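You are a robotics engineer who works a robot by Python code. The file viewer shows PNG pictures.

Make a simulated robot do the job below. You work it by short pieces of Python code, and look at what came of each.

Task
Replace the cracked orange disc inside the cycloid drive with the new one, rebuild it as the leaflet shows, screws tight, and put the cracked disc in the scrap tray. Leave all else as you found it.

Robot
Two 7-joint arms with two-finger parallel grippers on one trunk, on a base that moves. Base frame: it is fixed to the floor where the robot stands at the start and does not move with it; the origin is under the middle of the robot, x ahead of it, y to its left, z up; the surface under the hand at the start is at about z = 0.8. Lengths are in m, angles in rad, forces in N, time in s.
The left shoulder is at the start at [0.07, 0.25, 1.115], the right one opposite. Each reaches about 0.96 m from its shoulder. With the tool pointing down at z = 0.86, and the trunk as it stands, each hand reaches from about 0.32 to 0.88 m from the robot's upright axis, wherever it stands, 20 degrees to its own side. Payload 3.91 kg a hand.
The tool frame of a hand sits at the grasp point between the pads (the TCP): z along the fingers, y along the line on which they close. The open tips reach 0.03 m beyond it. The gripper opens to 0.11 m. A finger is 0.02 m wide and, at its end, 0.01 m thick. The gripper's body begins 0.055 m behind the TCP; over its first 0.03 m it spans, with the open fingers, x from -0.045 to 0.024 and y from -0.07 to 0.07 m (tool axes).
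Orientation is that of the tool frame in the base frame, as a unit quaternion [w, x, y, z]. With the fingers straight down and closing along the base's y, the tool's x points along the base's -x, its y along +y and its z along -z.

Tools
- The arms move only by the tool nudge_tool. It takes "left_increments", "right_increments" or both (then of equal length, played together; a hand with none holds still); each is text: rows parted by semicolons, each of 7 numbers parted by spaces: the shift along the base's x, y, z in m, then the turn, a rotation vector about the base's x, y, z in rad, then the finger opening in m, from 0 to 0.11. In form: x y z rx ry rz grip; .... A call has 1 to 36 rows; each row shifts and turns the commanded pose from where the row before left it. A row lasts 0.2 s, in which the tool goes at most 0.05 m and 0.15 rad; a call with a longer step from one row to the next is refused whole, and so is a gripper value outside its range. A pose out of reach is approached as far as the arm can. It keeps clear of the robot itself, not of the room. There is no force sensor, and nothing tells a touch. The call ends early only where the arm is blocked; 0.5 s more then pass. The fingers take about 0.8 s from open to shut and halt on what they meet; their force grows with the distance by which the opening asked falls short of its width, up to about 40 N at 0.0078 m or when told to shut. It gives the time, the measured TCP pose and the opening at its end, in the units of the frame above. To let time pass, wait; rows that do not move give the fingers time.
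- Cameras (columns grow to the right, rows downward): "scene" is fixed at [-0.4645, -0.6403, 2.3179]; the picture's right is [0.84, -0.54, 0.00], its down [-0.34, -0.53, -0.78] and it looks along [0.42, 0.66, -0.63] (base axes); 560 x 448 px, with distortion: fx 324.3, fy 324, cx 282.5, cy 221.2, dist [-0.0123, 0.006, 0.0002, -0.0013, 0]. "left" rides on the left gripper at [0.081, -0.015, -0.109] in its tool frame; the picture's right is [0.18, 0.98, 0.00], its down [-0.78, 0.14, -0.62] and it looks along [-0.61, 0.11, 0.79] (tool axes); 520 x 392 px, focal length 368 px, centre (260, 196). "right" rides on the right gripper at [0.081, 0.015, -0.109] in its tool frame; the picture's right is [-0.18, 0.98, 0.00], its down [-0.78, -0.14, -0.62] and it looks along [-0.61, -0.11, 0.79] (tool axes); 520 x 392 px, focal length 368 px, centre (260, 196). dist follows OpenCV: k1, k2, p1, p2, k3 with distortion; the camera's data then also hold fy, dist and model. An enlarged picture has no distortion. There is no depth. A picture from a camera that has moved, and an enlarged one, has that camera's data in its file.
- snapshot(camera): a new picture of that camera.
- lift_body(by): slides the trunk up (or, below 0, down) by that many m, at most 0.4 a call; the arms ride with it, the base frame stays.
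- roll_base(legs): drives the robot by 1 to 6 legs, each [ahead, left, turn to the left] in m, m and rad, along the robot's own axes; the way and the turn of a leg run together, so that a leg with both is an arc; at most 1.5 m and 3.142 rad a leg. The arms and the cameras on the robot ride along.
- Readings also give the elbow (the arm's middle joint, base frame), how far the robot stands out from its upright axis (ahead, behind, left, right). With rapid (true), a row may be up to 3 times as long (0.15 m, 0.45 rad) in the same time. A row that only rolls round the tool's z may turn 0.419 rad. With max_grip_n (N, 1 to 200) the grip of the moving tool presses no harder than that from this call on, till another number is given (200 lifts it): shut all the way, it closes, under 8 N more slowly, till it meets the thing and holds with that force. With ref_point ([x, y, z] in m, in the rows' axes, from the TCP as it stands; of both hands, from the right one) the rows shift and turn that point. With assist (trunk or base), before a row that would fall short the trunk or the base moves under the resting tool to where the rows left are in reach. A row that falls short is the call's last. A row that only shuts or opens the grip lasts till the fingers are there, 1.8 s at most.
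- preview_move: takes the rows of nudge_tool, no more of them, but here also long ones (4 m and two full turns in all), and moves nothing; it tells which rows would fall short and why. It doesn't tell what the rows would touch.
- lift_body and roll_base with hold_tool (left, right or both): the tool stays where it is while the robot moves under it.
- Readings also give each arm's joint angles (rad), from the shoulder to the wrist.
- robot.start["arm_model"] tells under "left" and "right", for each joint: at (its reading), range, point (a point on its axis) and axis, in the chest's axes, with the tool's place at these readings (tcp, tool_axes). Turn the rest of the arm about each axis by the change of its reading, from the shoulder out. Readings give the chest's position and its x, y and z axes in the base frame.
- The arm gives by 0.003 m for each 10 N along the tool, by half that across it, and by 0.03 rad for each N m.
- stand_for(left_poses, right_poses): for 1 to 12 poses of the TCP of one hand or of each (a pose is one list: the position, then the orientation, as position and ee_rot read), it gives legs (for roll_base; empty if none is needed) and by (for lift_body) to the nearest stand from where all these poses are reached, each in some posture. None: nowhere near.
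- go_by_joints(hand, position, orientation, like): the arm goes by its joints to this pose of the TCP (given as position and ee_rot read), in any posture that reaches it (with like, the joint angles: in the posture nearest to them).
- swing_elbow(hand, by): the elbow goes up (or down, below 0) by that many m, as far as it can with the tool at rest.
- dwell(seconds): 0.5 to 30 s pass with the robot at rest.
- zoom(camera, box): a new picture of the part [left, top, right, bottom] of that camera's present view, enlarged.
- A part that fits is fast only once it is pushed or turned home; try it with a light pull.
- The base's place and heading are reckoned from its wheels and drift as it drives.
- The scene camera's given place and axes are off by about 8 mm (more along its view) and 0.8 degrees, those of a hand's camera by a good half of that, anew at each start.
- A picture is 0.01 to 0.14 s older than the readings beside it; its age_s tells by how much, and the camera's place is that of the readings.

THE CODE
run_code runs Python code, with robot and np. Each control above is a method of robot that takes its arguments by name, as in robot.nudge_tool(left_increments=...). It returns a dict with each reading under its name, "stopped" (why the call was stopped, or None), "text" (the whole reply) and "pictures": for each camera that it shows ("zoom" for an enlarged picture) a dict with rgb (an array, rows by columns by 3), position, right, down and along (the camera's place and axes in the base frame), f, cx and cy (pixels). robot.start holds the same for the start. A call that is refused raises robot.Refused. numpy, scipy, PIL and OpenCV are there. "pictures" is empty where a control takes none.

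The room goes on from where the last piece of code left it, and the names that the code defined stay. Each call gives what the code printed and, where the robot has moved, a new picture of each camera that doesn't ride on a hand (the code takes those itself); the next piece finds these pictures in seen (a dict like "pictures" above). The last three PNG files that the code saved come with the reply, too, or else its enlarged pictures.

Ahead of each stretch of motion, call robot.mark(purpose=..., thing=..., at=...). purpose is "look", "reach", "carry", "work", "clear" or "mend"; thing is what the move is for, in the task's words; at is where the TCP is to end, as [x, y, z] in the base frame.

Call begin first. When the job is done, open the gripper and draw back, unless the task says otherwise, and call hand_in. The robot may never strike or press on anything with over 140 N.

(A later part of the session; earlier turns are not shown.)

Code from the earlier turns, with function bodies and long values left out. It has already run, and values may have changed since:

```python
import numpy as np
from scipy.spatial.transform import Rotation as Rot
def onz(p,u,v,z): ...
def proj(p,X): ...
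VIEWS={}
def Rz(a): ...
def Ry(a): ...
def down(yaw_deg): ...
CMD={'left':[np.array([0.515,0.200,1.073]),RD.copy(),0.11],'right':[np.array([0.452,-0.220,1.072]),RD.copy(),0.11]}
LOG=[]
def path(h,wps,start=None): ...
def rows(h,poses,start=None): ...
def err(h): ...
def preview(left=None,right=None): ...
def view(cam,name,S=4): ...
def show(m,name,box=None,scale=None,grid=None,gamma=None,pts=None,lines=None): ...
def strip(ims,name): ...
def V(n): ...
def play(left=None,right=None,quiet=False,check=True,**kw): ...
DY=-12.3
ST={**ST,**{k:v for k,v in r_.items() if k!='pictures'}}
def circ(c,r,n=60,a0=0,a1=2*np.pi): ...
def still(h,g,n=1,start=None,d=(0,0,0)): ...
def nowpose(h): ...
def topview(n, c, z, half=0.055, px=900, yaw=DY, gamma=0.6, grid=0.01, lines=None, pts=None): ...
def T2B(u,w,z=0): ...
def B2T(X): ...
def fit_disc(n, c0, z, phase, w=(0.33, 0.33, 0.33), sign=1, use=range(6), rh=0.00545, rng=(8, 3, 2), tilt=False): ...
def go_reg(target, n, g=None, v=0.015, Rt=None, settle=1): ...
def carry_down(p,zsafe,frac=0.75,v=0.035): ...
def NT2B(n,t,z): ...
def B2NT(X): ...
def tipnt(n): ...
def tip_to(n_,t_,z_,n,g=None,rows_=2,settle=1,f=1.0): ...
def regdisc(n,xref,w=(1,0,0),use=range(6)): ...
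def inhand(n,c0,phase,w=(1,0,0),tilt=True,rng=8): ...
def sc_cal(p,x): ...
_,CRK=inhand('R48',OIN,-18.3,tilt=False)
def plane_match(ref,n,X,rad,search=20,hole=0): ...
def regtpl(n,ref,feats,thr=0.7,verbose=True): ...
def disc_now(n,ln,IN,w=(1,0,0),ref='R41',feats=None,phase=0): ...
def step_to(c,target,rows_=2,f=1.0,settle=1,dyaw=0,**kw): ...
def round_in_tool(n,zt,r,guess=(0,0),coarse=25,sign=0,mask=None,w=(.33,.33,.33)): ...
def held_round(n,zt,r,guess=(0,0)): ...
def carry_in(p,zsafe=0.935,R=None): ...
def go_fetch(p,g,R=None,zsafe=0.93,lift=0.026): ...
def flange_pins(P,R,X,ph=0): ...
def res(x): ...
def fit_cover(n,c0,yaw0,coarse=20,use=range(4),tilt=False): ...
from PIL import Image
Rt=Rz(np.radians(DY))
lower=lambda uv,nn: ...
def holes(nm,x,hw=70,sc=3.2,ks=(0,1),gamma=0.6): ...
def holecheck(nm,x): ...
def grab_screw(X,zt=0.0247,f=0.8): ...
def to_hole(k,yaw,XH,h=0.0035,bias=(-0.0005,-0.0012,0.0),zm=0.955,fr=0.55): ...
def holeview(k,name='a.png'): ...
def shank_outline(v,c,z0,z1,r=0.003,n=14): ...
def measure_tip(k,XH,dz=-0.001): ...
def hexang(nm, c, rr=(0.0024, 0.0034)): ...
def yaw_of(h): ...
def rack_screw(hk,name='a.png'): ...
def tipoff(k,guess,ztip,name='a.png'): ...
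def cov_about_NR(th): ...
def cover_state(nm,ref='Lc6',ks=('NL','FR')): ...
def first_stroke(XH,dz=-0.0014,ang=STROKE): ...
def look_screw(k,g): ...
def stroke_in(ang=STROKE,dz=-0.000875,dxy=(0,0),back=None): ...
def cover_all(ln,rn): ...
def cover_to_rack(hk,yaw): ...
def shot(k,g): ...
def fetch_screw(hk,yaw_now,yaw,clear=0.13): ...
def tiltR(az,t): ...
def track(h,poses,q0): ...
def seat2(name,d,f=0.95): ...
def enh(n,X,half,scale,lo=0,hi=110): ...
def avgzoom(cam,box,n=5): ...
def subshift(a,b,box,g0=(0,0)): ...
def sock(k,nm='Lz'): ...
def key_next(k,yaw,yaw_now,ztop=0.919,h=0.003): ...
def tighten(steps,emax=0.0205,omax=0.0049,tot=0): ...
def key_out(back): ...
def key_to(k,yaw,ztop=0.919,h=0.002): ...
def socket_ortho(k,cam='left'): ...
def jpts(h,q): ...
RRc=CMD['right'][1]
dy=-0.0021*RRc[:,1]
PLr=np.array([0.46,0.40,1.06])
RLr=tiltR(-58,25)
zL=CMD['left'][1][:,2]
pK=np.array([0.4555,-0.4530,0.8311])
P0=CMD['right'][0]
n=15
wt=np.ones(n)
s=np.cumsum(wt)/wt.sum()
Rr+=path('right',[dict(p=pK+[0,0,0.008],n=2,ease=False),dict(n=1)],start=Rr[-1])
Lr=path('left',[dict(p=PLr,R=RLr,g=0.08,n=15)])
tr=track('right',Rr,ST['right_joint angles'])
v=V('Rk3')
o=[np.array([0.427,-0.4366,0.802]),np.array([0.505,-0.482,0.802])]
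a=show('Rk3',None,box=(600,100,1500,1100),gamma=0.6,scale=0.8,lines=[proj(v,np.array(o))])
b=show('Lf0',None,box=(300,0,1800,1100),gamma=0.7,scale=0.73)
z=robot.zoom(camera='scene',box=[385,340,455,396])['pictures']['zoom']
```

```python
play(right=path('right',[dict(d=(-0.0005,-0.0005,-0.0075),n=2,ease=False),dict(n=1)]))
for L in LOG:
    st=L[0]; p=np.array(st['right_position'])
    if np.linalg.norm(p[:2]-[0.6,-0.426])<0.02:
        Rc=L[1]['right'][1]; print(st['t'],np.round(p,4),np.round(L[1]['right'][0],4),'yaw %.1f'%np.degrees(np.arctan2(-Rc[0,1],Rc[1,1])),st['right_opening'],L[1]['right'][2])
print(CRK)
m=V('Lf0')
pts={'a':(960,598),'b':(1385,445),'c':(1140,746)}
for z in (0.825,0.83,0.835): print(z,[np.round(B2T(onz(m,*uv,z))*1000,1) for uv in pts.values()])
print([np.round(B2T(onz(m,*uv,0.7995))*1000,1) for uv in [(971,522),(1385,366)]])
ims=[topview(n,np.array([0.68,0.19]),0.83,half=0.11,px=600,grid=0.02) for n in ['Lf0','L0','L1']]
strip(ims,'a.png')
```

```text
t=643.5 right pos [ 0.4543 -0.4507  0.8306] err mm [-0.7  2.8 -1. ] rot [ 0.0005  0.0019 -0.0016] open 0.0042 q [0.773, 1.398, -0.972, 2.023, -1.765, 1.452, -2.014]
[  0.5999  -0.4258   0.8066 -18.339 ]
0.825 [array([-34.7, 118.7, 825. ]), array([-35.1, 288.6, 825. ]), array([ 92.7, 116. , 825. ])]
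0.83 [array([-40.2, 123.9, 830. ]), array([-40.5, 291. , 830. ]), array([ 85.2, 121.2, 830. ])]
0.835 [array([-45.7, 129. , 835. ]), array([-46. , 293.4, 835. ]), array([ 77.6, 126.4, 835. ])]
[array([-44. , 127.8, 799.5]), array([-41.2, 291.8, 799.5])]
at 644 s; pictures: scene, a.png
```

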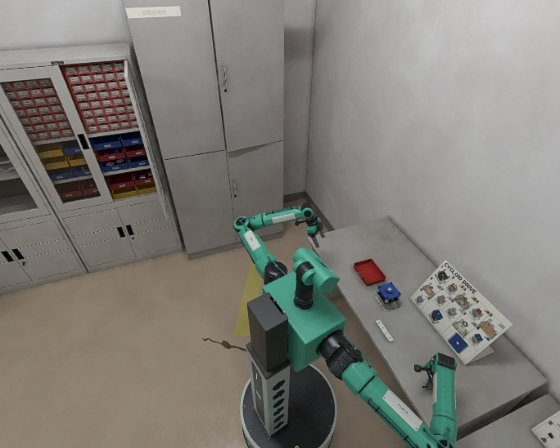

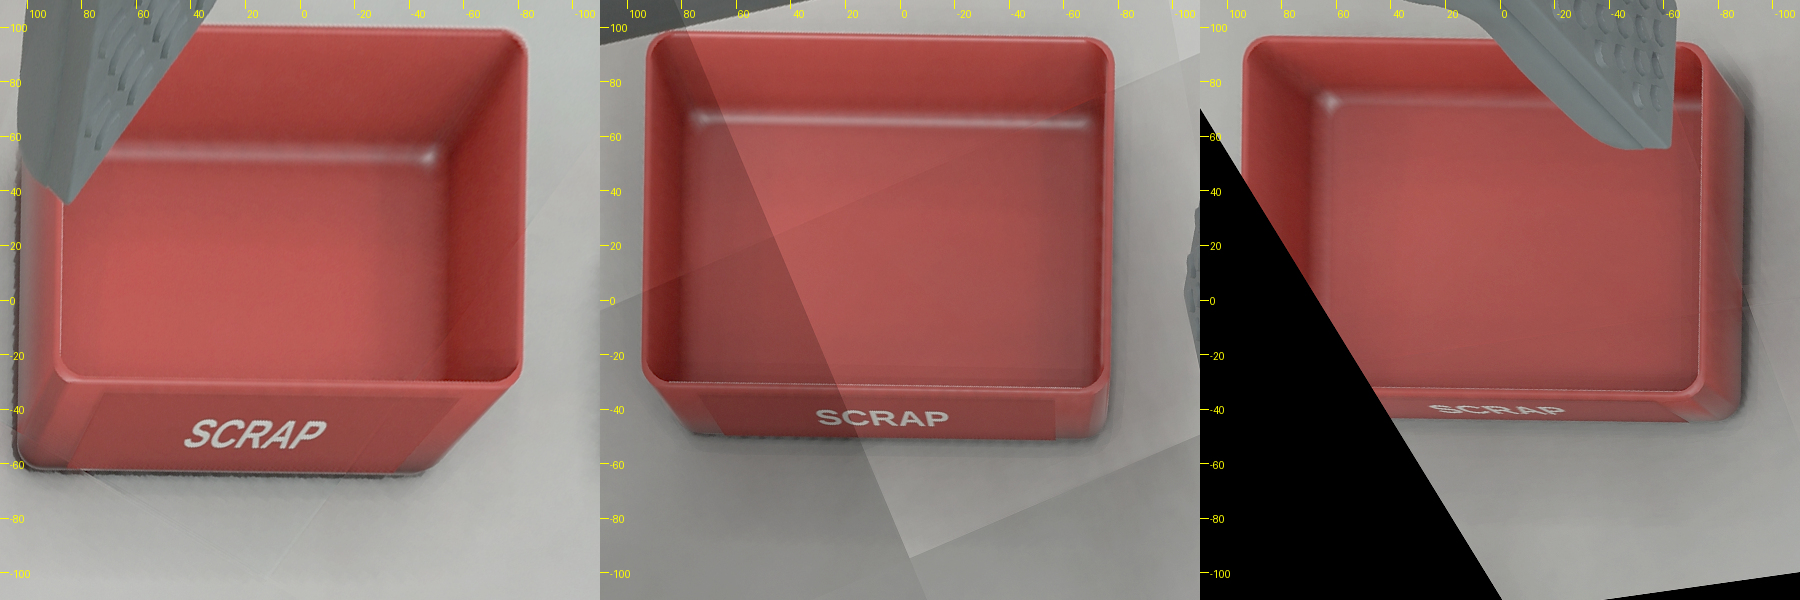

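```python
for L in LOG:
    st=L[0]; p=np.array(st['right_position'])
    if np.linalg.norm(p[:2]-[0.6,-0.426])<0.06 and p[2]<0.9:
        Rc=L[1]['right'][1]; print(st['t'],np.round(p,4),np.round(L[1]['right'][0],4),'yaw %.1f'%np.degrees(np.arctan2(-Rc[0,1],Rc[1,1])),st['right_opening'],L[1]['right'][2])
ims=[]
for n in ['R83','R84']:
    print(n,proj(V(n),CRK[:3]))
best=[n for n in VIEWS if n.startswith('R') and VIEWS[n]['rgb'].shape[1]==2080 and 280<VIEWS[n]['st']['t']<365 and 0<proj(V(n),CRK[:3])[0]<2080 and 0<proj(V(n),CRK[:3])[1]<1100]
print([(n,VIEWS[n]['st']['t']) for n in best])
ims=[topview(n,CRK[:3],CRK[2],half=0.045,px=450,grid=0.01) for n in best[-4:]]
strip(ims,'a.png')
pT=T2B(0.008,0.198,0.8345); print(pT)
rws=path('right',[dict(d=(0,0,0.13),n=4),dict(p=pT+[0,0,0.1],R=down(DY)),dict(p=pT)])
preview(right=rws[::2]+[rws[-1]])
tr=track('right',rws,ST['right_joint angles']); print(np.round(tr[-1],2),np.round(jpts('right',tr[-1,:7])[3:6],3))
```

```text
298.0 [ 0.5979 -0.4486  0.8324] [ 0.5984 -0.4475  0.8317] yaw 85.0 0.0543 0.0
299.2 [ 0.5973 -0.4465  0.8302] [ 0.5984 -0.4475  0.8317] yaw 85.0 0.0702 0.07
R83 [186.3671 908.2689]
R84 [186.3671 908.2689]
[('R47', 298.0), ('R48', 299.2)]
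[0.6971 0.182  0.8345]
right hand would fall short: row 15 (row 15: joint 2 at its end (1 is at the shoulder); short by 0.017 m and 0.0 rad; the last pose is in reach with the trunk moved by -0.05 m; with assist the robot looks for a place from which the rows are in reach)
[ 1.42 -0.4  -1.57  0.4  -1.68  1.45 -2.12  5.2 ] [[ 0.424 -0.076  1.067]
 [ 0.52  -0.004  1.052]
 [ 0.692  0.177  1.025]]
at 644 s; pictures: scene, a.png
```

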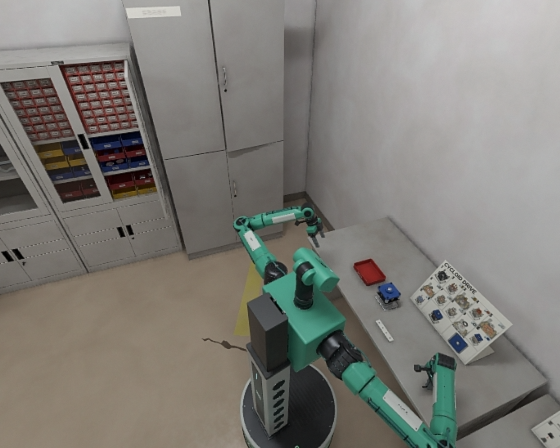

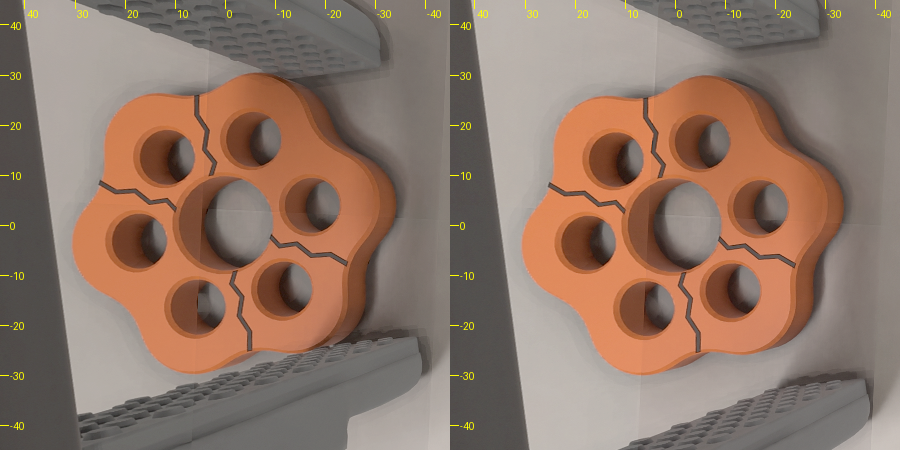

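```python
for (u,w,yaw) in [(0.015,0.175,-102.3),(0.012,0.180,-102.3),(0.0,0.185,-30.4),(-0.002,0.19,-12.3),(0.005,0.178,-72),(0.0,0.18,-60)]:
    pT=T2B(u,w,0.8335)
    rws=path('right',[dict(d=(0,0,0.13),n=1),dict(p=pT+[0,0,0.12],R=down(yaw),n=6),dict(p=pT,n=2,ease=False)])
    print(u,w,yaw,np.round(pT,3),end=' '); preview(right=rws)
    tr=track('right',rws,ST['right_joint angles']); print(np.round(tr[-1],2))
Image.fromarray(np.zeros((8,8,3),np.uint8)).save('blank.png')
```

```text
0.015 0.175 -102.3 [0.699 0.158 0.834] every row is in reach
[ 1.32 -0.36 -1.2   0.47 -2.08  1.56 -0.57  0.01]
0.012 0.18 -102.3 [0.697 0.164 0.834] every row is in reach
[ 1.32 -0.38 -1.2   0.45 -2.08  1.55 -0.57  0.01]
0.0 0.185 -30.4 [0.686 0.171 0.834] every row is in reach
[ 1.33 -0.36 -1.28  0.51 -2.01  1.55 -1.77  0.01]
-0.002 0.19 -12.3 [0.686 0.176 0.834] every row is in reach
[ 1.33 -0.38 -1.29  0.49 -2.    1.54 -2.09  0.01]
0.005 0.178 -72 [0.69  0.163 0.834] every row is in reach
[ 1.31 -0.34 -1.24  0.53 -2.05  1.57 -1.05  0.01]
0.0 0.18 -60 [0.685 0.166 0.834] every row is in reach
[ 1.31 -0.34 -1.25  0.56 -2.04  1.57 -1.24  0.01]
at 644 s; pictures: scene, blank.png
```

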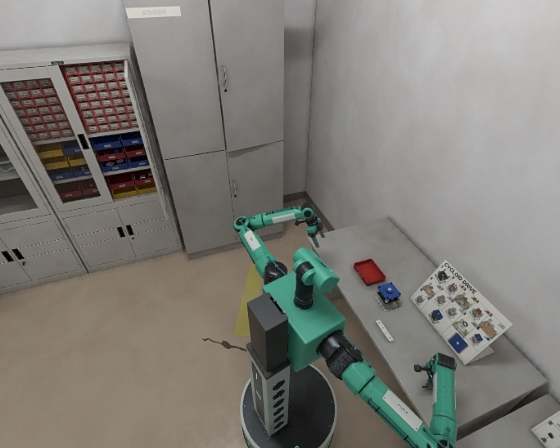

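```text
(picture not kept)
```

```python
robot.mark(purpose='clear',thing='hex key',at=list(CMD['right'][0]+[0,0,0.025]))
play(right=path('right',[dict(n=1,g=0.018,gnow=True),dict(d=(0,0,0.02),n=2,ease=False)]),quiet=True)
view('right','Rk4')
pD=np.array([CRK[0]+0.0005,CRK[1]-0.0012,0.8325]); P0=CMD['right'][0]
robot.mark(purpose='reach',thing='cracked orange disc',at=list(pD))
play(right=path('right',[dict(p=np.r_[P0[:2]+0.25*(pD-P0)[:2],0.868],ease=False,g=0.04,v=0.04),dict(p=np.r_[P0[:2]+0.93*(pD-P0)[:2],0.862],ease=False,g=0.078,v=0.035),dict(p=pD+[0,0,0.012],n=1),dict(p=pD,n=2,ease=False),dict(n=1)]))
view('right','Rd0'); xd=fit_disc('Rd0',CRK[:2],CRK[2],CRK[3]); P,R=nowpose('right'); print(R.T@(xd[:3]-P)*1000)
v=V('Rk4'); o=[np.array([0.427,-0.4366,0.802]),np.array([0.505,-0.482,0.802])]
strip([show('Rk4',None,box=(600,0,1500,1100),gamma=0.6,scale=0.75,lines=[proj(v,np.array(o))]),show('Rd0',None,box=(400,0,1700,1100),gamma=0.7,scale=0.75)],'a.png')
```

```text
t=647.2 right pos [ 0.6001 -0.4243  0.837 ] err mm [-0.3  2.7  4.5] rot [-0.0144  0.0081 -0.0016] open 0.0786 q [0.981, 1.011, -0.969, 1.609, -1.876, 1.676, -2.115]
Rd0 disc [  42.1285 -417.0077  807.2789] phase -16.77 [] res 11.59 q [0.94 1.03 0.92 1.24 0.85 0.97]
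[ 0.1578 -0.4059 29.7861]
at 647 s; pictures: scene, a.png
```

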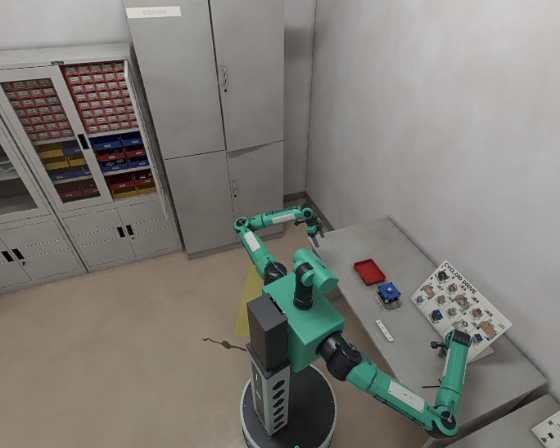

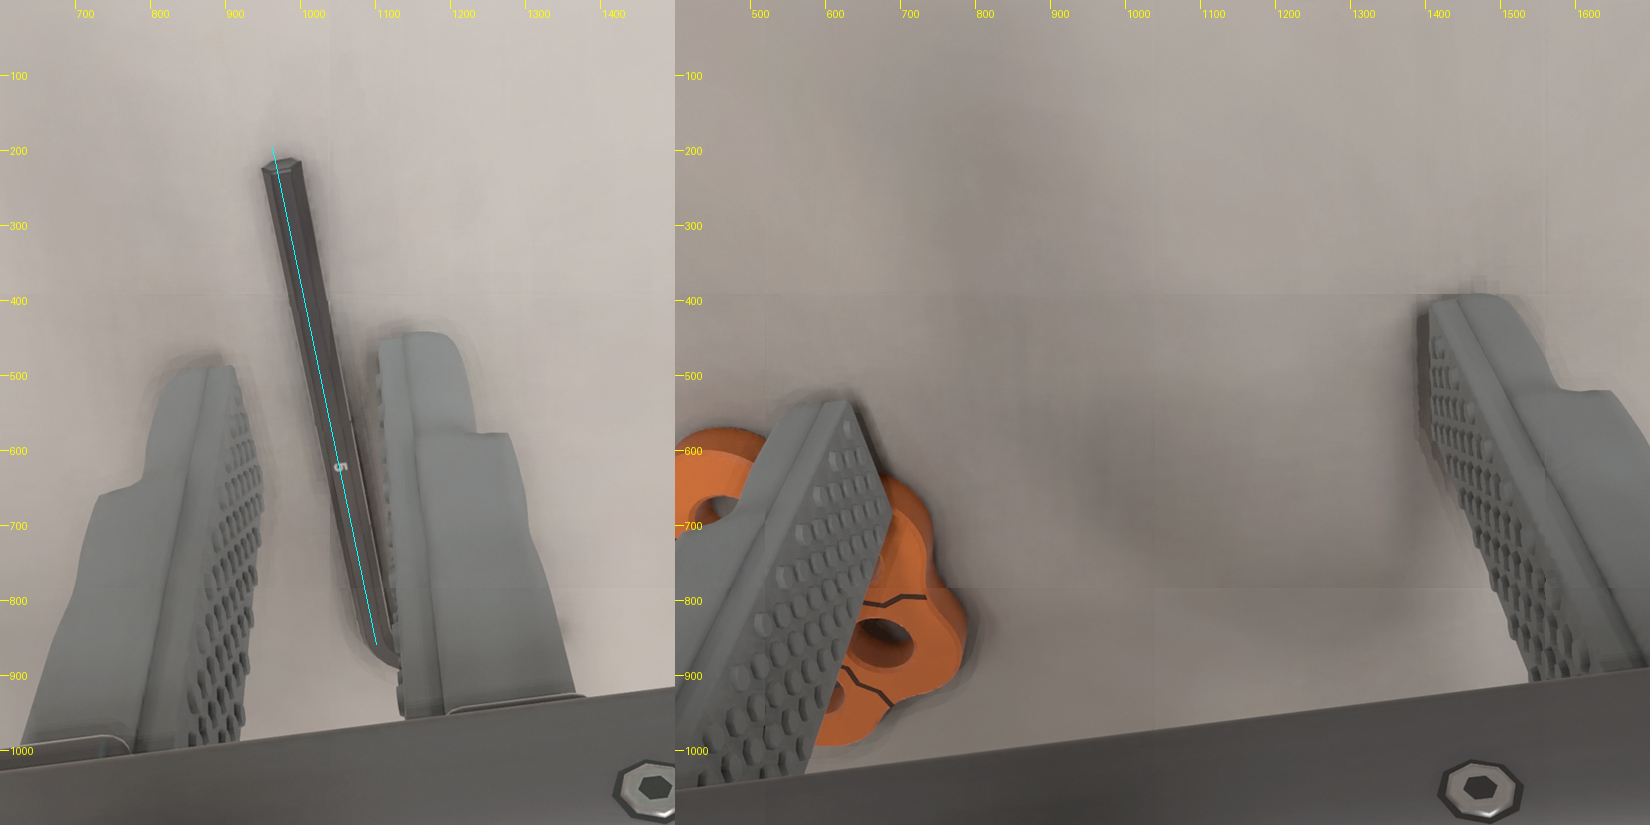

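```python
ims=[]
for n in ['R48','R84','Rd0']:
    ims.append(topview(n,np.array([0.598,-0.455]),CRK[2],half=0.07,px=600,grid=0.01))
strip(ims,'a.png')
print(onz(V('Rd0'),680,856,0.8066),onz(V('Rd0'),455,678,0.8066))
import glob; print(len(glob.glob('pics/*')))
z=robot.zoom(camera='scene',box=[415,330,475,378])['pictures']['zoom']; Image.fromarray(z['rgb']).save('b.png')
```

```text
[ 0.6041 -0.4867  0.8066] [ 0.57   -0.4859  0.8066]
6090
at 647 s; pictures: a.png, b.png
```

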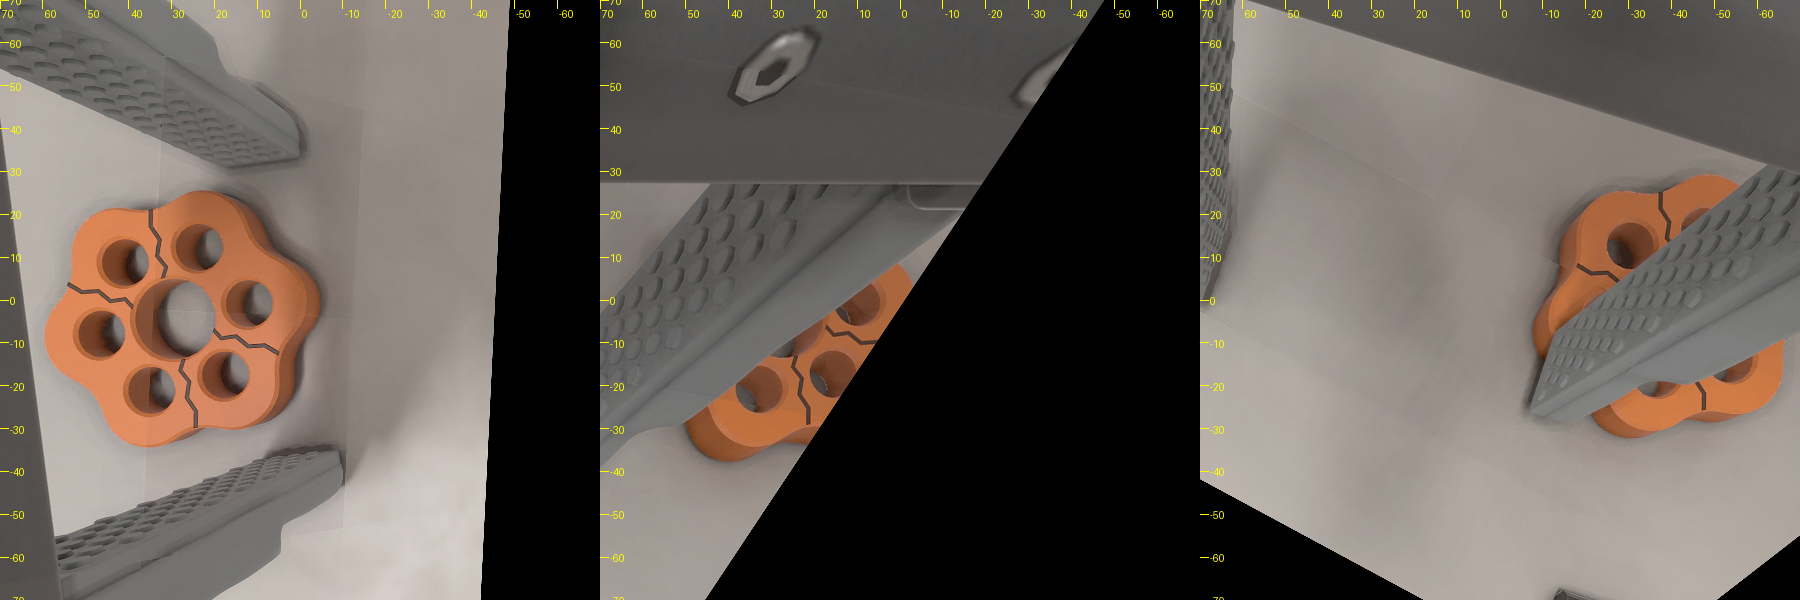

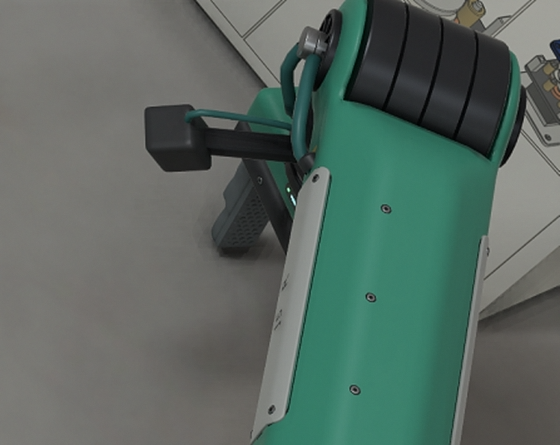

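```python
ims=[]
for n in ['Lc6','Lc21','Lk1','Lk5','Lk6','Lf0','Rk3','Rk4']:
    v=V(n); u=proj(v,CRK[:3]); print(n,VIEWS[n]['st']['t'],np.round(u))
for n in ['Lc6','Lc21','Lk5','Lk6']:
    ims.append(topview(n,np.array([0.598,-0.455]),CRK[2],half=0.09,px=450,grid=0.02))
strip(ims,'a.png')
for L in LOG[-8:]:
    st=L[0]; print(st['t'],L[2],st['right_position'],st['right_elbow'],st['robot x, y, heading'],st['chest position'])
```

```text
Lc6 377.7 [1033.  740.]
Lc21 565.9 [1033.  740.]
Lk1 580.4 [-853.   73.]
Lk5 635.1 [548. 156.]
Lk6 636.6 [552. 147.]
Lf0 642.8 [376. 874.]
Rk3 642.8 [1814. 1117.]
Rk4 645.1 [1791. 1058.]
635.1 ['left', 'right'] [0.5877, -0.1585, 0.9781] [0.2896, -0.5403, 0.9575] [0.0014, 0.0001, -0.001] [0.0053, -0.001, 1.1162]
636.0 ['left', 'right'] [0.5872, -0.1584, 0.978] [0.2898, -0.5423, 0.957] [0.0014, 0.0001, -0.001] [0.0054, -0.0011, 1.1162]
636.6 ['right'] [0.5878, -0.158, 0.9779] [0.2933, -0.5456, 0.9574] [0.0014, 0.0001, -0.001] [0.0053, -0.001, 1.1162]
637.9 ['left'] [0.5898, -0.1569, 0.9785] [0.2933, -0.5456, 0.9574] [0.0014, 0.0001, -0.001] [0.0053, -0.0009, 1.1162]
642.8 ['left', 'right'] [0.4557, -0.4508, 0.8379] [0.138, -0.6404, 1.0673] [0.0014, 0.0001, -0.001] [0.0025, -0.0008, 1.1212]
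643.5 ['right'] [0.4543, -0.4507, 0.8306] [0.1349, -0.6402, 1.0683] [0.0014, 0.0001, -0.001] [0.0024, -0.0007, 1.1213]
645.1 ['right'] [0.4552, -0.4517, 0.8494] [0.1368, -0.6432, 1.0747] [0.0014, 0.0001, -0.001] [0.0024, -0.0007, 1.1212]
647.2 ['right'] [0.6001, -0.4243, 0.837] [0.2621, -0.5802, 0.9992] [0.0014, 0.0001, -0.001] [0.0029, 0.0009, 1.1144]
at 647 s; pictures: a.png
```

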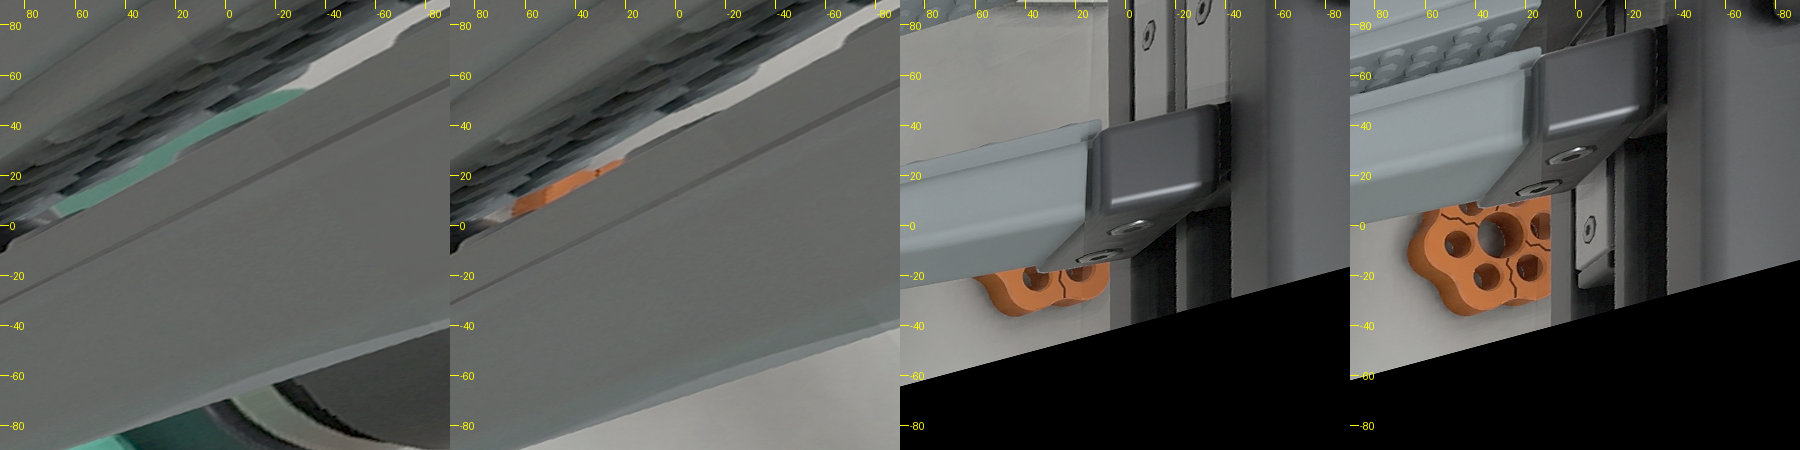

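```python
c0=CRK[:3]; c1=CRK[:3]+Rt@np.array([0.004,-0.072,0])
ims=[]
for n in ['Rk3','Rk4','Lf0']:
    v=V(n); L=[proj(v,circ(c,0.03)) for c in(c0,c1)]
    ims.append(show(n,None,box=(0,0,2080,1300),gamma=0.7,scale=0.31,lines=L))
strip(ims,'a.png')
m=seen['scene']; print(proj(m,c0),proj(m,c1),proj(m,np.array([0.62,-0.39,0.807])))
z=robot.zoom(camera='scene',box=[400,300,500,400])['pictures']['zoom']; Image.fromarray(z['rgb']).resize((1000,int(1000*z['rgb'].shape[0]/z['rgb'].shape[1]))).save('b.png')
print(ST['text'][:1500])
```

```text
[446.7412 369.589 ] [458.7566 383.7635] [442.904 361.226]
t: 647.2
left_position: [0.459, 0.4017, 1.0614]
left_ee_rot: [0.19, 0.473, 0.854, -0.107]
left_opening: 0.0801
left_joint angles: [1.478, 1.511, -1.127, 2.079, 1.918, -1.478, -0.403]
left_elbow: [0.1121, 0.6507, 1.1176]
right_position: [0.6001, -0.4243, 0.837]
right_ee_rot: [-0.002, 0.263, 0.965, -0.008]
right_opening: 0.0786
right_joint angles: [0.981, 1.011, -0.969, 1.609, -1.876, 1.676, -2.115]
right_elbow: [0.2621, -0.5802, 0.9992]
right joints allow a turn about the tool's z of: [5.236, -0.873]
trunk travel left (down, up): [-0.55, 0.39]
robot x, y, heading: [0.0014, 0.0001, -0.001]
stands out: [0.653, 0.29, 0.722, 0.661]
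chest position: [0.0029, 0.0009, 1.1144]
chest axes: [[1.0, 0.0001, -0.0016], [-0.0001, 1.0, -0.0013], [0.0016, 0.0013, 1.0]]
at 647 s; pictures: a.png, b.png
```

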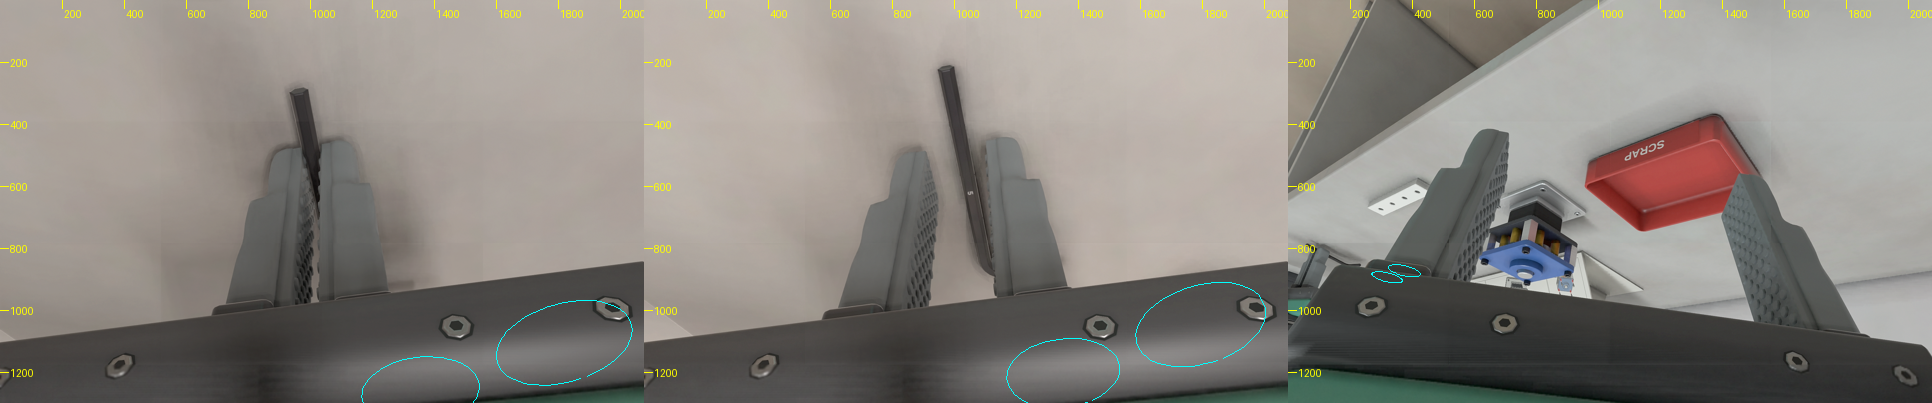

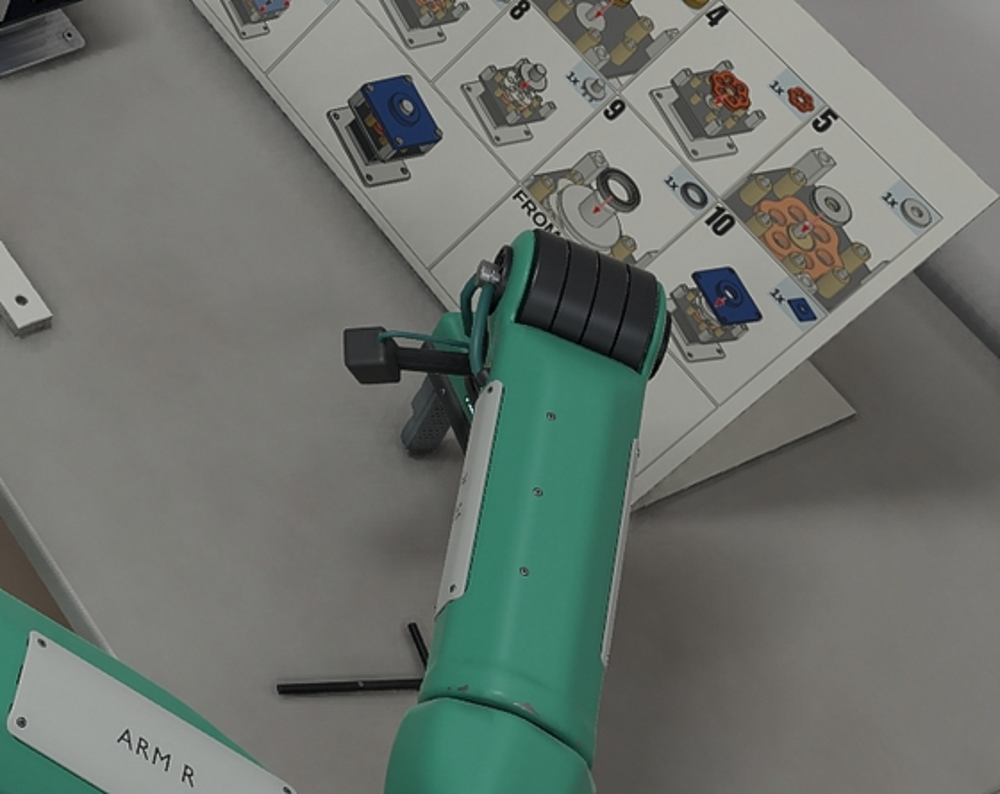

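```python
pD=np.array([0.587,-0.4965,0.8325])
robot.mark(purpose='mend',thing='cracked orange disc, found 7 cm from where it lay',at=list(pD))
play(right=path('right',[dict(d=(0,0,0.02),n=2,ease=False),dict(p=pD+[0,0,0.02],n=3,g=0.082),dict(n=1)]))
view('right','Rd1'); xd=fit_disc('Rd1',np.array([0.587,-0.495]),CRK[2],CRK[3],rng=(25,3,2)); P,R=nowpose('right'); print(xd,R.T@(xd[:3]-P)*1000)
strip([show('Rd1',None,box=(400,0,1700,1100),gamma=0.7,scale=0.7),topview('Rd1',xd[:3],CRK[2],half=0.05,px=770)],'a.png')
```

```text
t=649.1 right pos [ 0.5849 -0.4944  0.8525] err mm [-2.1  2.1  0. ] rot [0.001  0.0039 0.0042] open 0.0822 q [0.97, 1.126, -0.935, 1.569, -1.817, 1.649, -2.262]
Rd1 disc [  45.9589 -486.8579  807.1515] phase -18.70 [] res 0.03 q [0.1  0.1  0.11 0.09 0.1  0.07]
[  0.5883  -0.4952   0.8072 -18.7016] [-2.1107  1.5966 44.5643]
at 649 s; pictures: scene, a.png
```

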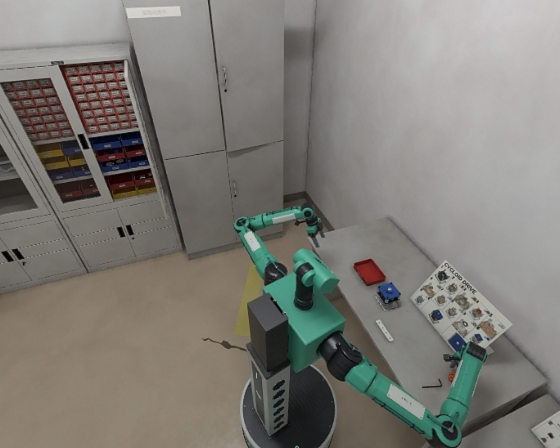

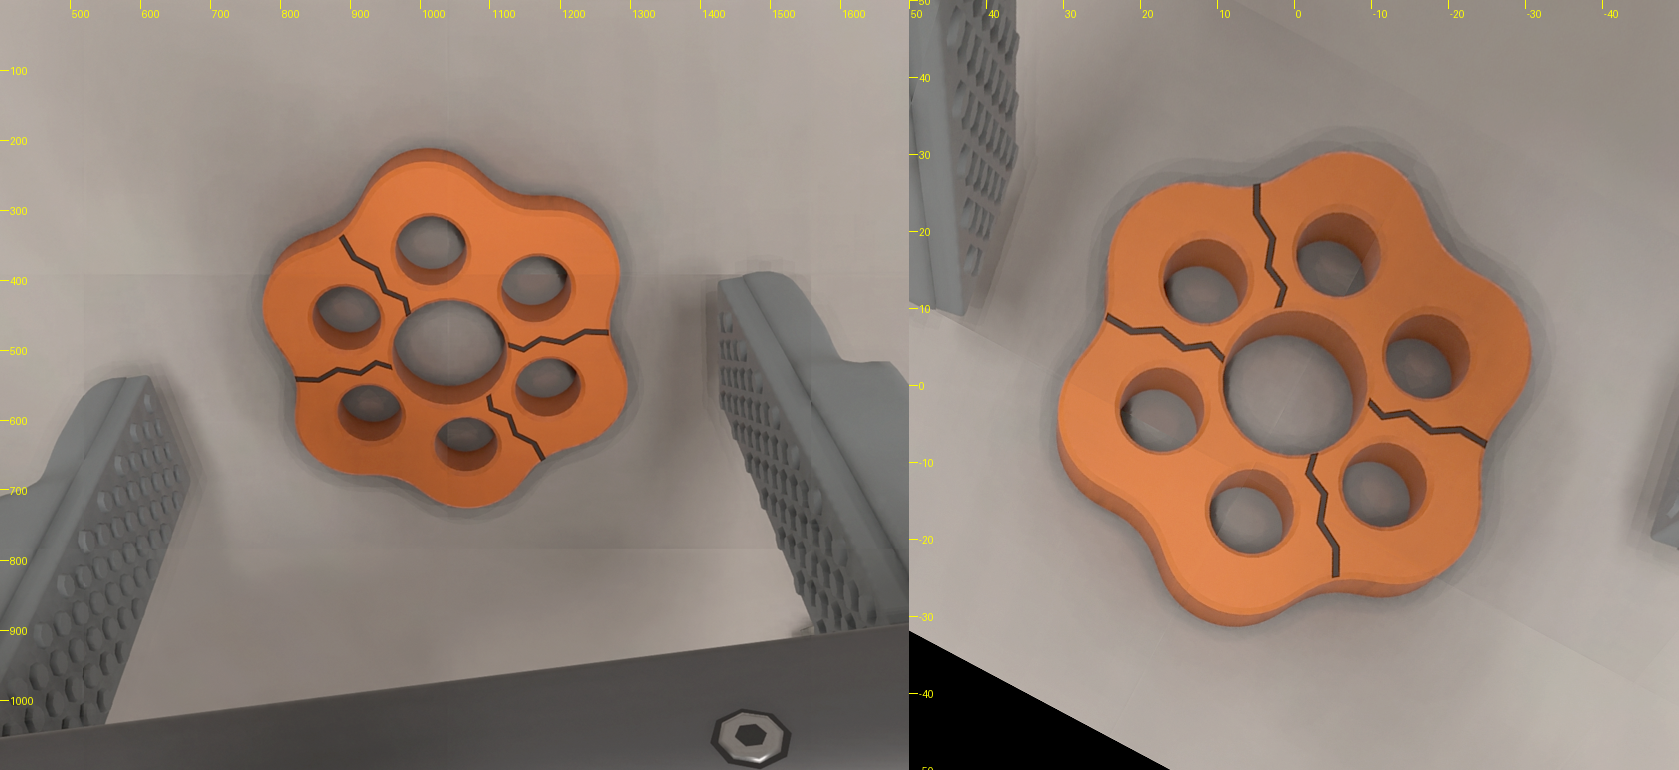

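```python
robot.mark(purpose='reach',thing='cracked orange disc',at=[xd[0],xd[1],0.832])
d=np.r_[(xd[:2]-P[:2])*0.75,0]
play(right=path('right',[dict(d=d+[0,0,-0.008],n=1),dict(d=(0,0,-0.012),n=2,ease=False,g=0.072)]),quiet=True)
view('right','Rd2'); x2=fit_disc('Rd2',xd[:2],CRK[2],xd[3]); P,R=nowpose('right'); q_=R.T@(x2[:3]-P)*1000; print(q_,err('right'))
assert np.abs(q_[:2]).max()<4 and q_[2]<27
play(right=still('right',0.0,1),max_grip_n=25)
view('right','Rd3'); x3=fit_disc('Rd3',x2[:2],CRK[2],x2[3]); P,R=nowpose('right'); print(R.T@(x3[:3]-P)*1000)
show('Rd3','a.png',box=(400,0,1700,1100),gamma=0.7,scale=0.7)
```

```text
Rd2 disc [  46.7069 -486.8204  806.3002] phase -18.74 [] res 0.1 q [0.08 0.12 0.17 0.15 0.11 0.11]
[-0.4535 -0.5369 24.4219] (array([-0.3494,  2.7327, -2.3   ]), array([0.001 , 0.0039, 0.0047]))
t=651.2 right pos [ 0.5872 -0.4939  0.8308] err mm [-1.6  2.3 -1.7] rot [ 0.0039 -0.001   0.0047] open 0.0557 q [0.942, 1.117, -0.946, 1.553, -1.829, 1.606, -2.269]
Rd3 disc [  47.0141 -486.8569  806.9982] phase -18.58 [] res 0.51 q [0.2  0.24 0.23 0.22 0.17 0.11]
[-0.8653 -0.0394 23.6746]
at 651 s; pictures: scene, a.png
```

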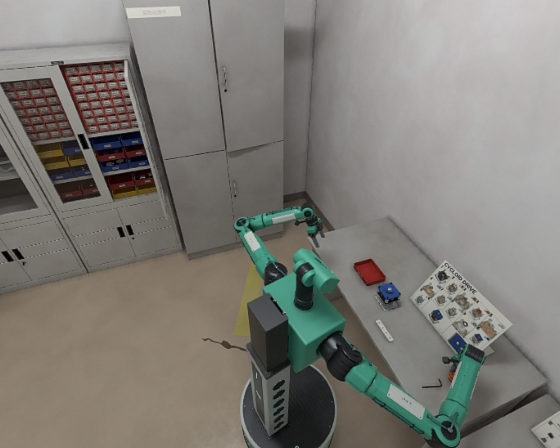

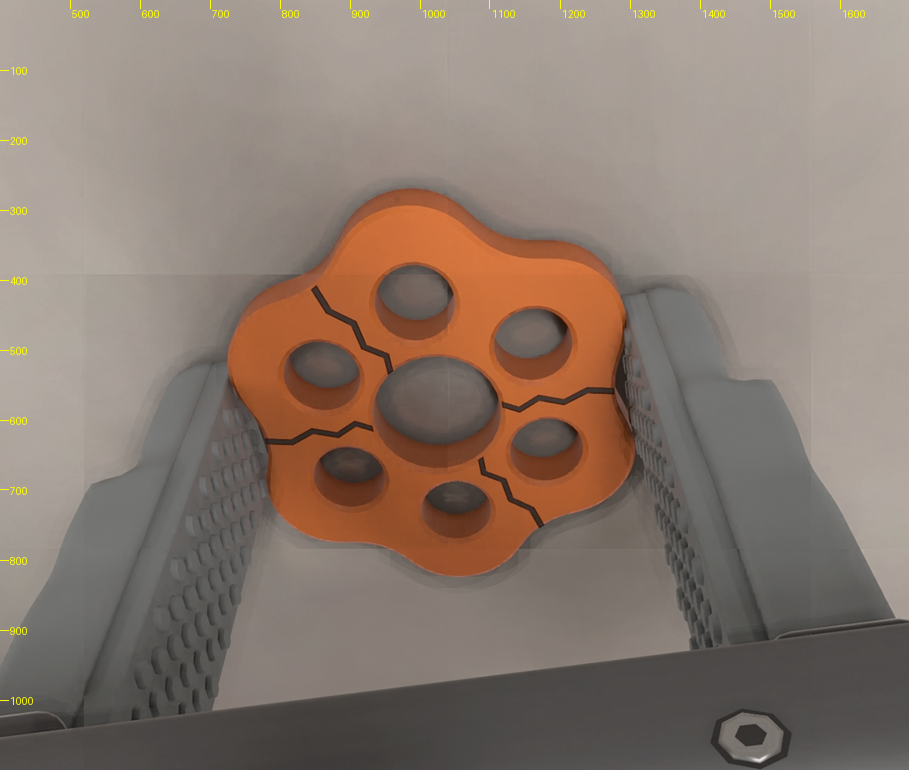

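```python
print(list(VIEWS.keys())[-12:])
view('left','Lg0')
a=show('Lf0',None,box=(0,0,2080,1568),scale=0.4,gamma=0.7); b=show('Lg0',None,box=(0,0,2080,1568),scale=0.4,gamma=0.7)
strip([a,b],'a.png')
c=T2B(0.02,0.21,0.835)
strip([topview('Lf0',c,0.835,half=0.13,px=700,grid=0.02),topview('Lg0',c,0.835,half=0.13,px=700,grid=0.02)],'b.png')
p=robot.snapshot(camera='scene')['pictures']['scene']
z=robot.zoom(camera='scene',box=[200,110,420,286])['pictures']['zoom']
Image.fromarray(z['rgb']).resize((1120,896),Image.BICUBIC).save('c.png')
print(T2B(-0.001,0.188,0.8335), DY)
```

```text
['Rk0', 'Lk5', 'Rk1', 'Lk6', 'Rk2', 'Rk3', 'Lf0', 'Rk4', 'Rd0', 'Rd1', 'Rd2', 'Rd3']
[0.6861 0.1742 0.8335] -12.3
at 651 s; pictures: a.png, b.png, c.png
```

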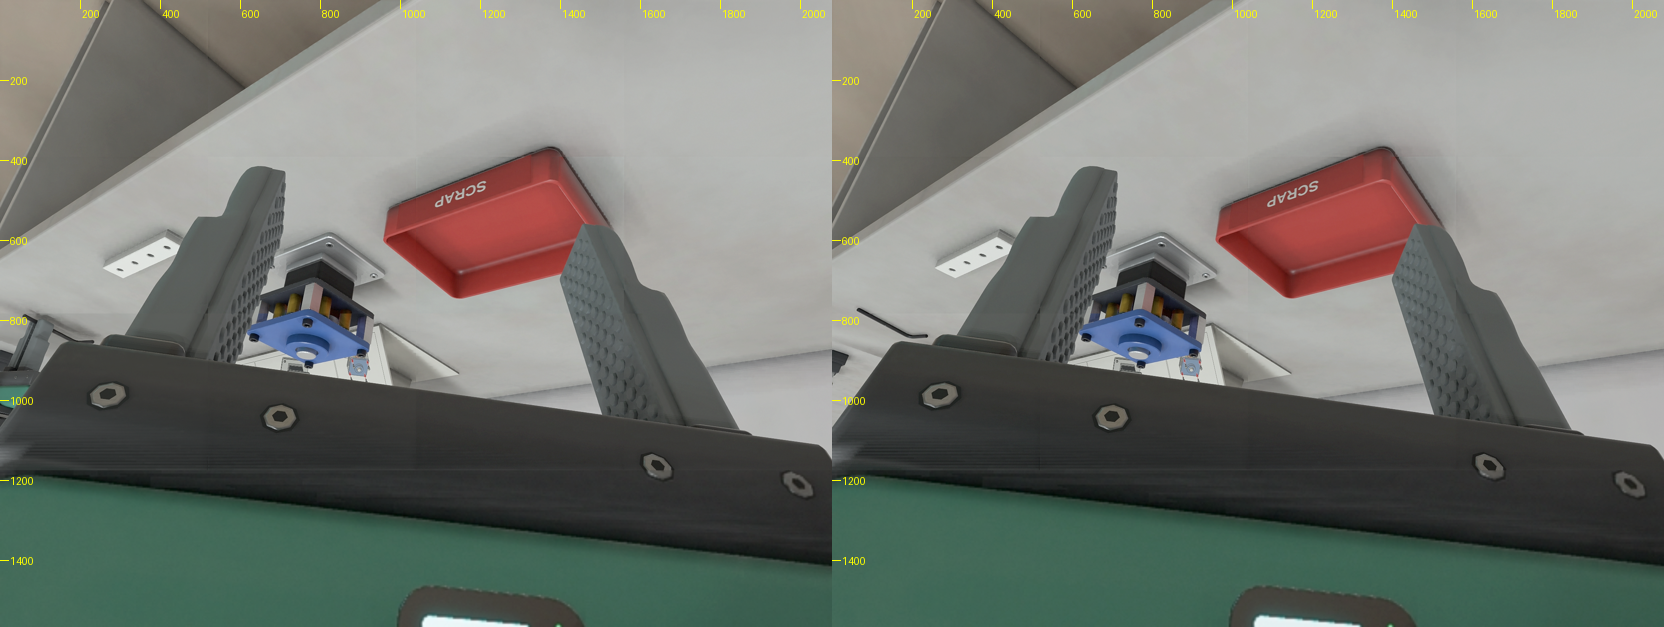

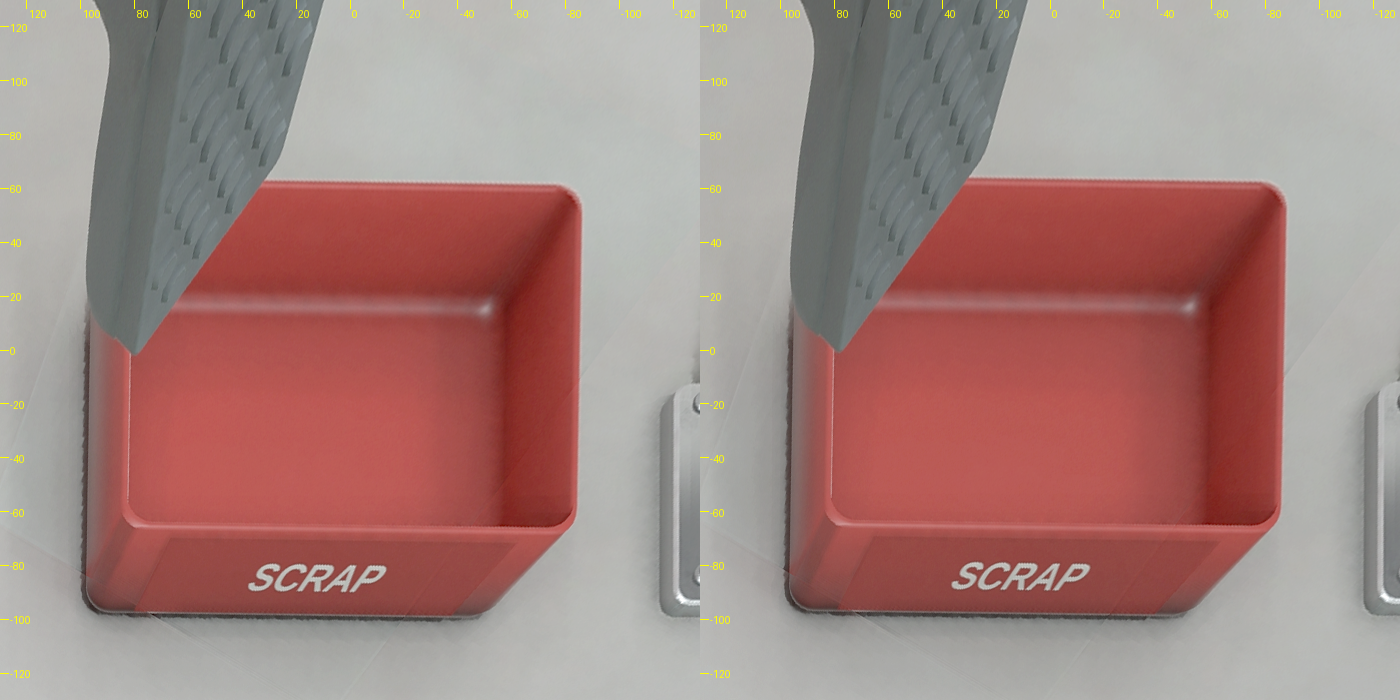

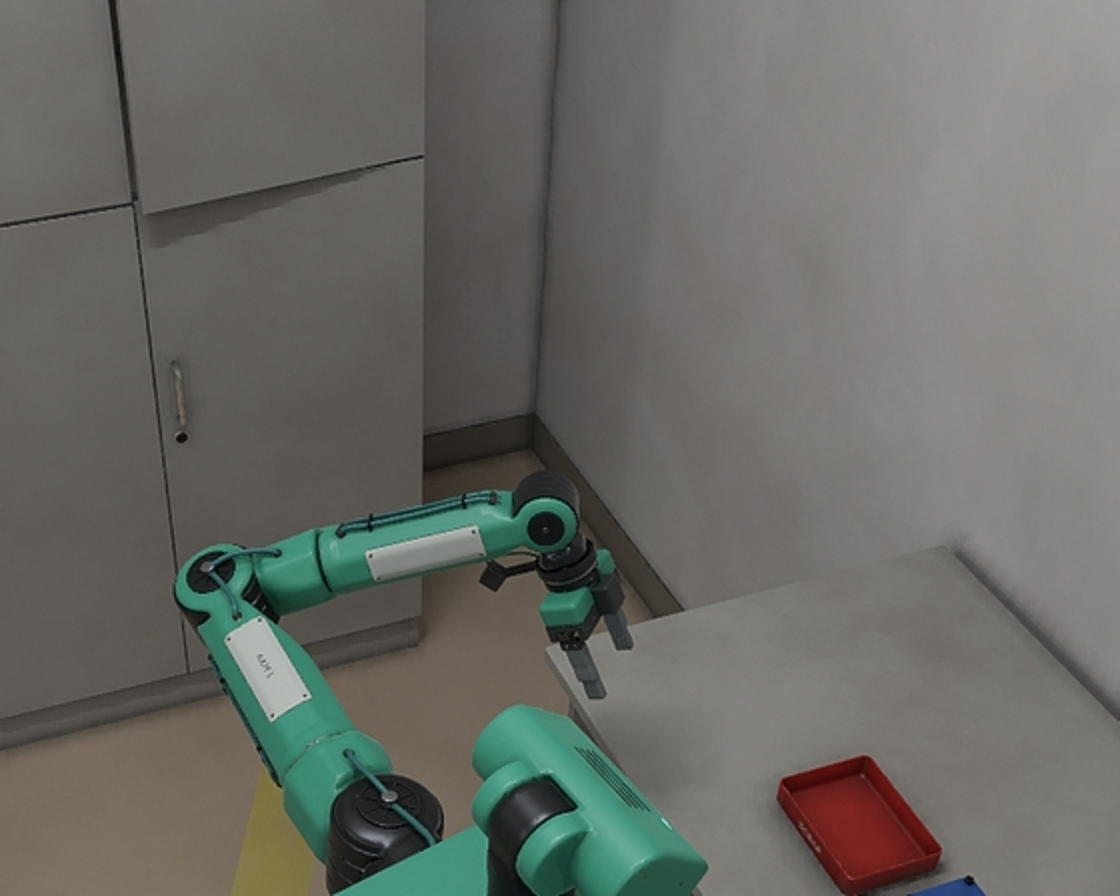

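```python
print(ST.keys())
from scipy.interpolate import CubicSpline
P0=CMD['right'][0].copy(); R0=CMD['right'][1]
PT=T2B(-0.001,0.190,0.8335)
way=np.array([P0,P0+[0,0.002,0.035],[0.590,-0.45,0.94],[0.60,-0.28,0.975],[0.63,-0.05,0.98],[0.670,0.125,0.96],[PT[0],PT[1]-0.003,0.905],[PT[0],PT[1],0.875]])
s=np.r_[0,np.cumsum(np.linalg.norm(np.diff(way,axis=0),axis=1))]
from scipy.interpolate import PchipInterpolator
cs=PchipInterpolator(s,way)
N=30
tt=np.linspace(0,1,N+1)[1:]
# trapezoid-like easing
def ez(t,a=0.2):
    v=np.minimum(1,np.minimum(np.linspace(0,1,1001)/a,(1-np.linspace(0,1,1001))/a)); c=np.cumsum(v); c/=c[-1]; return np.interp(t,np.linspace(0,1,1001),c)
carry=[(cs(u*s[-1]),R0,0.0) for u in ez(tt)]
print(np.round([c[0] for c in carry],3)); print(max(np.linalg.norm(np.diff([P0]+[c[0] for c in carry],axis=0),axis=1)))
fin=path('right',[dict(p=PT,n=5)],start=carry[-1])
print(robot.preview_move(right_increments=rows('right',carry+fin))['text'])
```

```text
dict_keys(['stopped', 'text', 't', 'left_position', 'left_ee_rot', 'left_opening', 'left_joint angles', 'left_elbow', 'right_position', 'right_ee_rot', 'right_opening', 'right_joint angles', 'right_elbow', 'trunk travel left (down, up)', 'robot x, y, heading', 'stands out', 'chest position', 'chest axes', 'pictures', 'arm_model', "left joints allow a turn about the tool's z of", "right joints allow a turn about the tool's z of", 'right hand out of reach, approached as far as the arm can'])
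[[ 0.589 -0.496  0.836]
 [ 0.589 -0.496  0.844]
 [ 0.589 -0.495  0.858]
 [ 0.589 -0.492  0.878]
 [ 0.589 -0.482  0.903]
 [ 0.59  -0.462  0.93 ]
 [ 0.59  -0.439  0.945]
 [ 0.592 -0.41   0.955]
 [ 0.594 -0.376  0.964]
 [ 0.596 -0.34   0.97 ]
 [ 0.598 -0.303  0.974]
 [ 0.601 -0.269  0.975]
 [ 0.604 -0.236  0.977]
 [ 0.608 -0.202  0.978]
 [ 0.612 -0.168  0.979]
 [ 0.617 -0.135  0.979]
 [ 0.622 -0.101  0.98 ]
 [ 0.627 -0.068  0.98 ]
 [ 0.633 -0.034  0.98 ]
 [ 0.639  0.     0.978]
 [ 0.647  0.035  0.976]
 [ 0.655  0.069  0.971]
 [ 0.663  0.101  0.966]
 [ 0.671  0.128  0.959]
 [ 0.68   0.153  0.941]
 [ 0.685  0.169  0.918]
 [ 0.687  0.174  0.9  ]
 [ 0.687  0.176  0.887]
 [ 0.687  0.176  0.878]
 [ 0.687  0.176  0.875]]
0.036862619846705004
every row is in reach
at 651 s; pictures: scene
```

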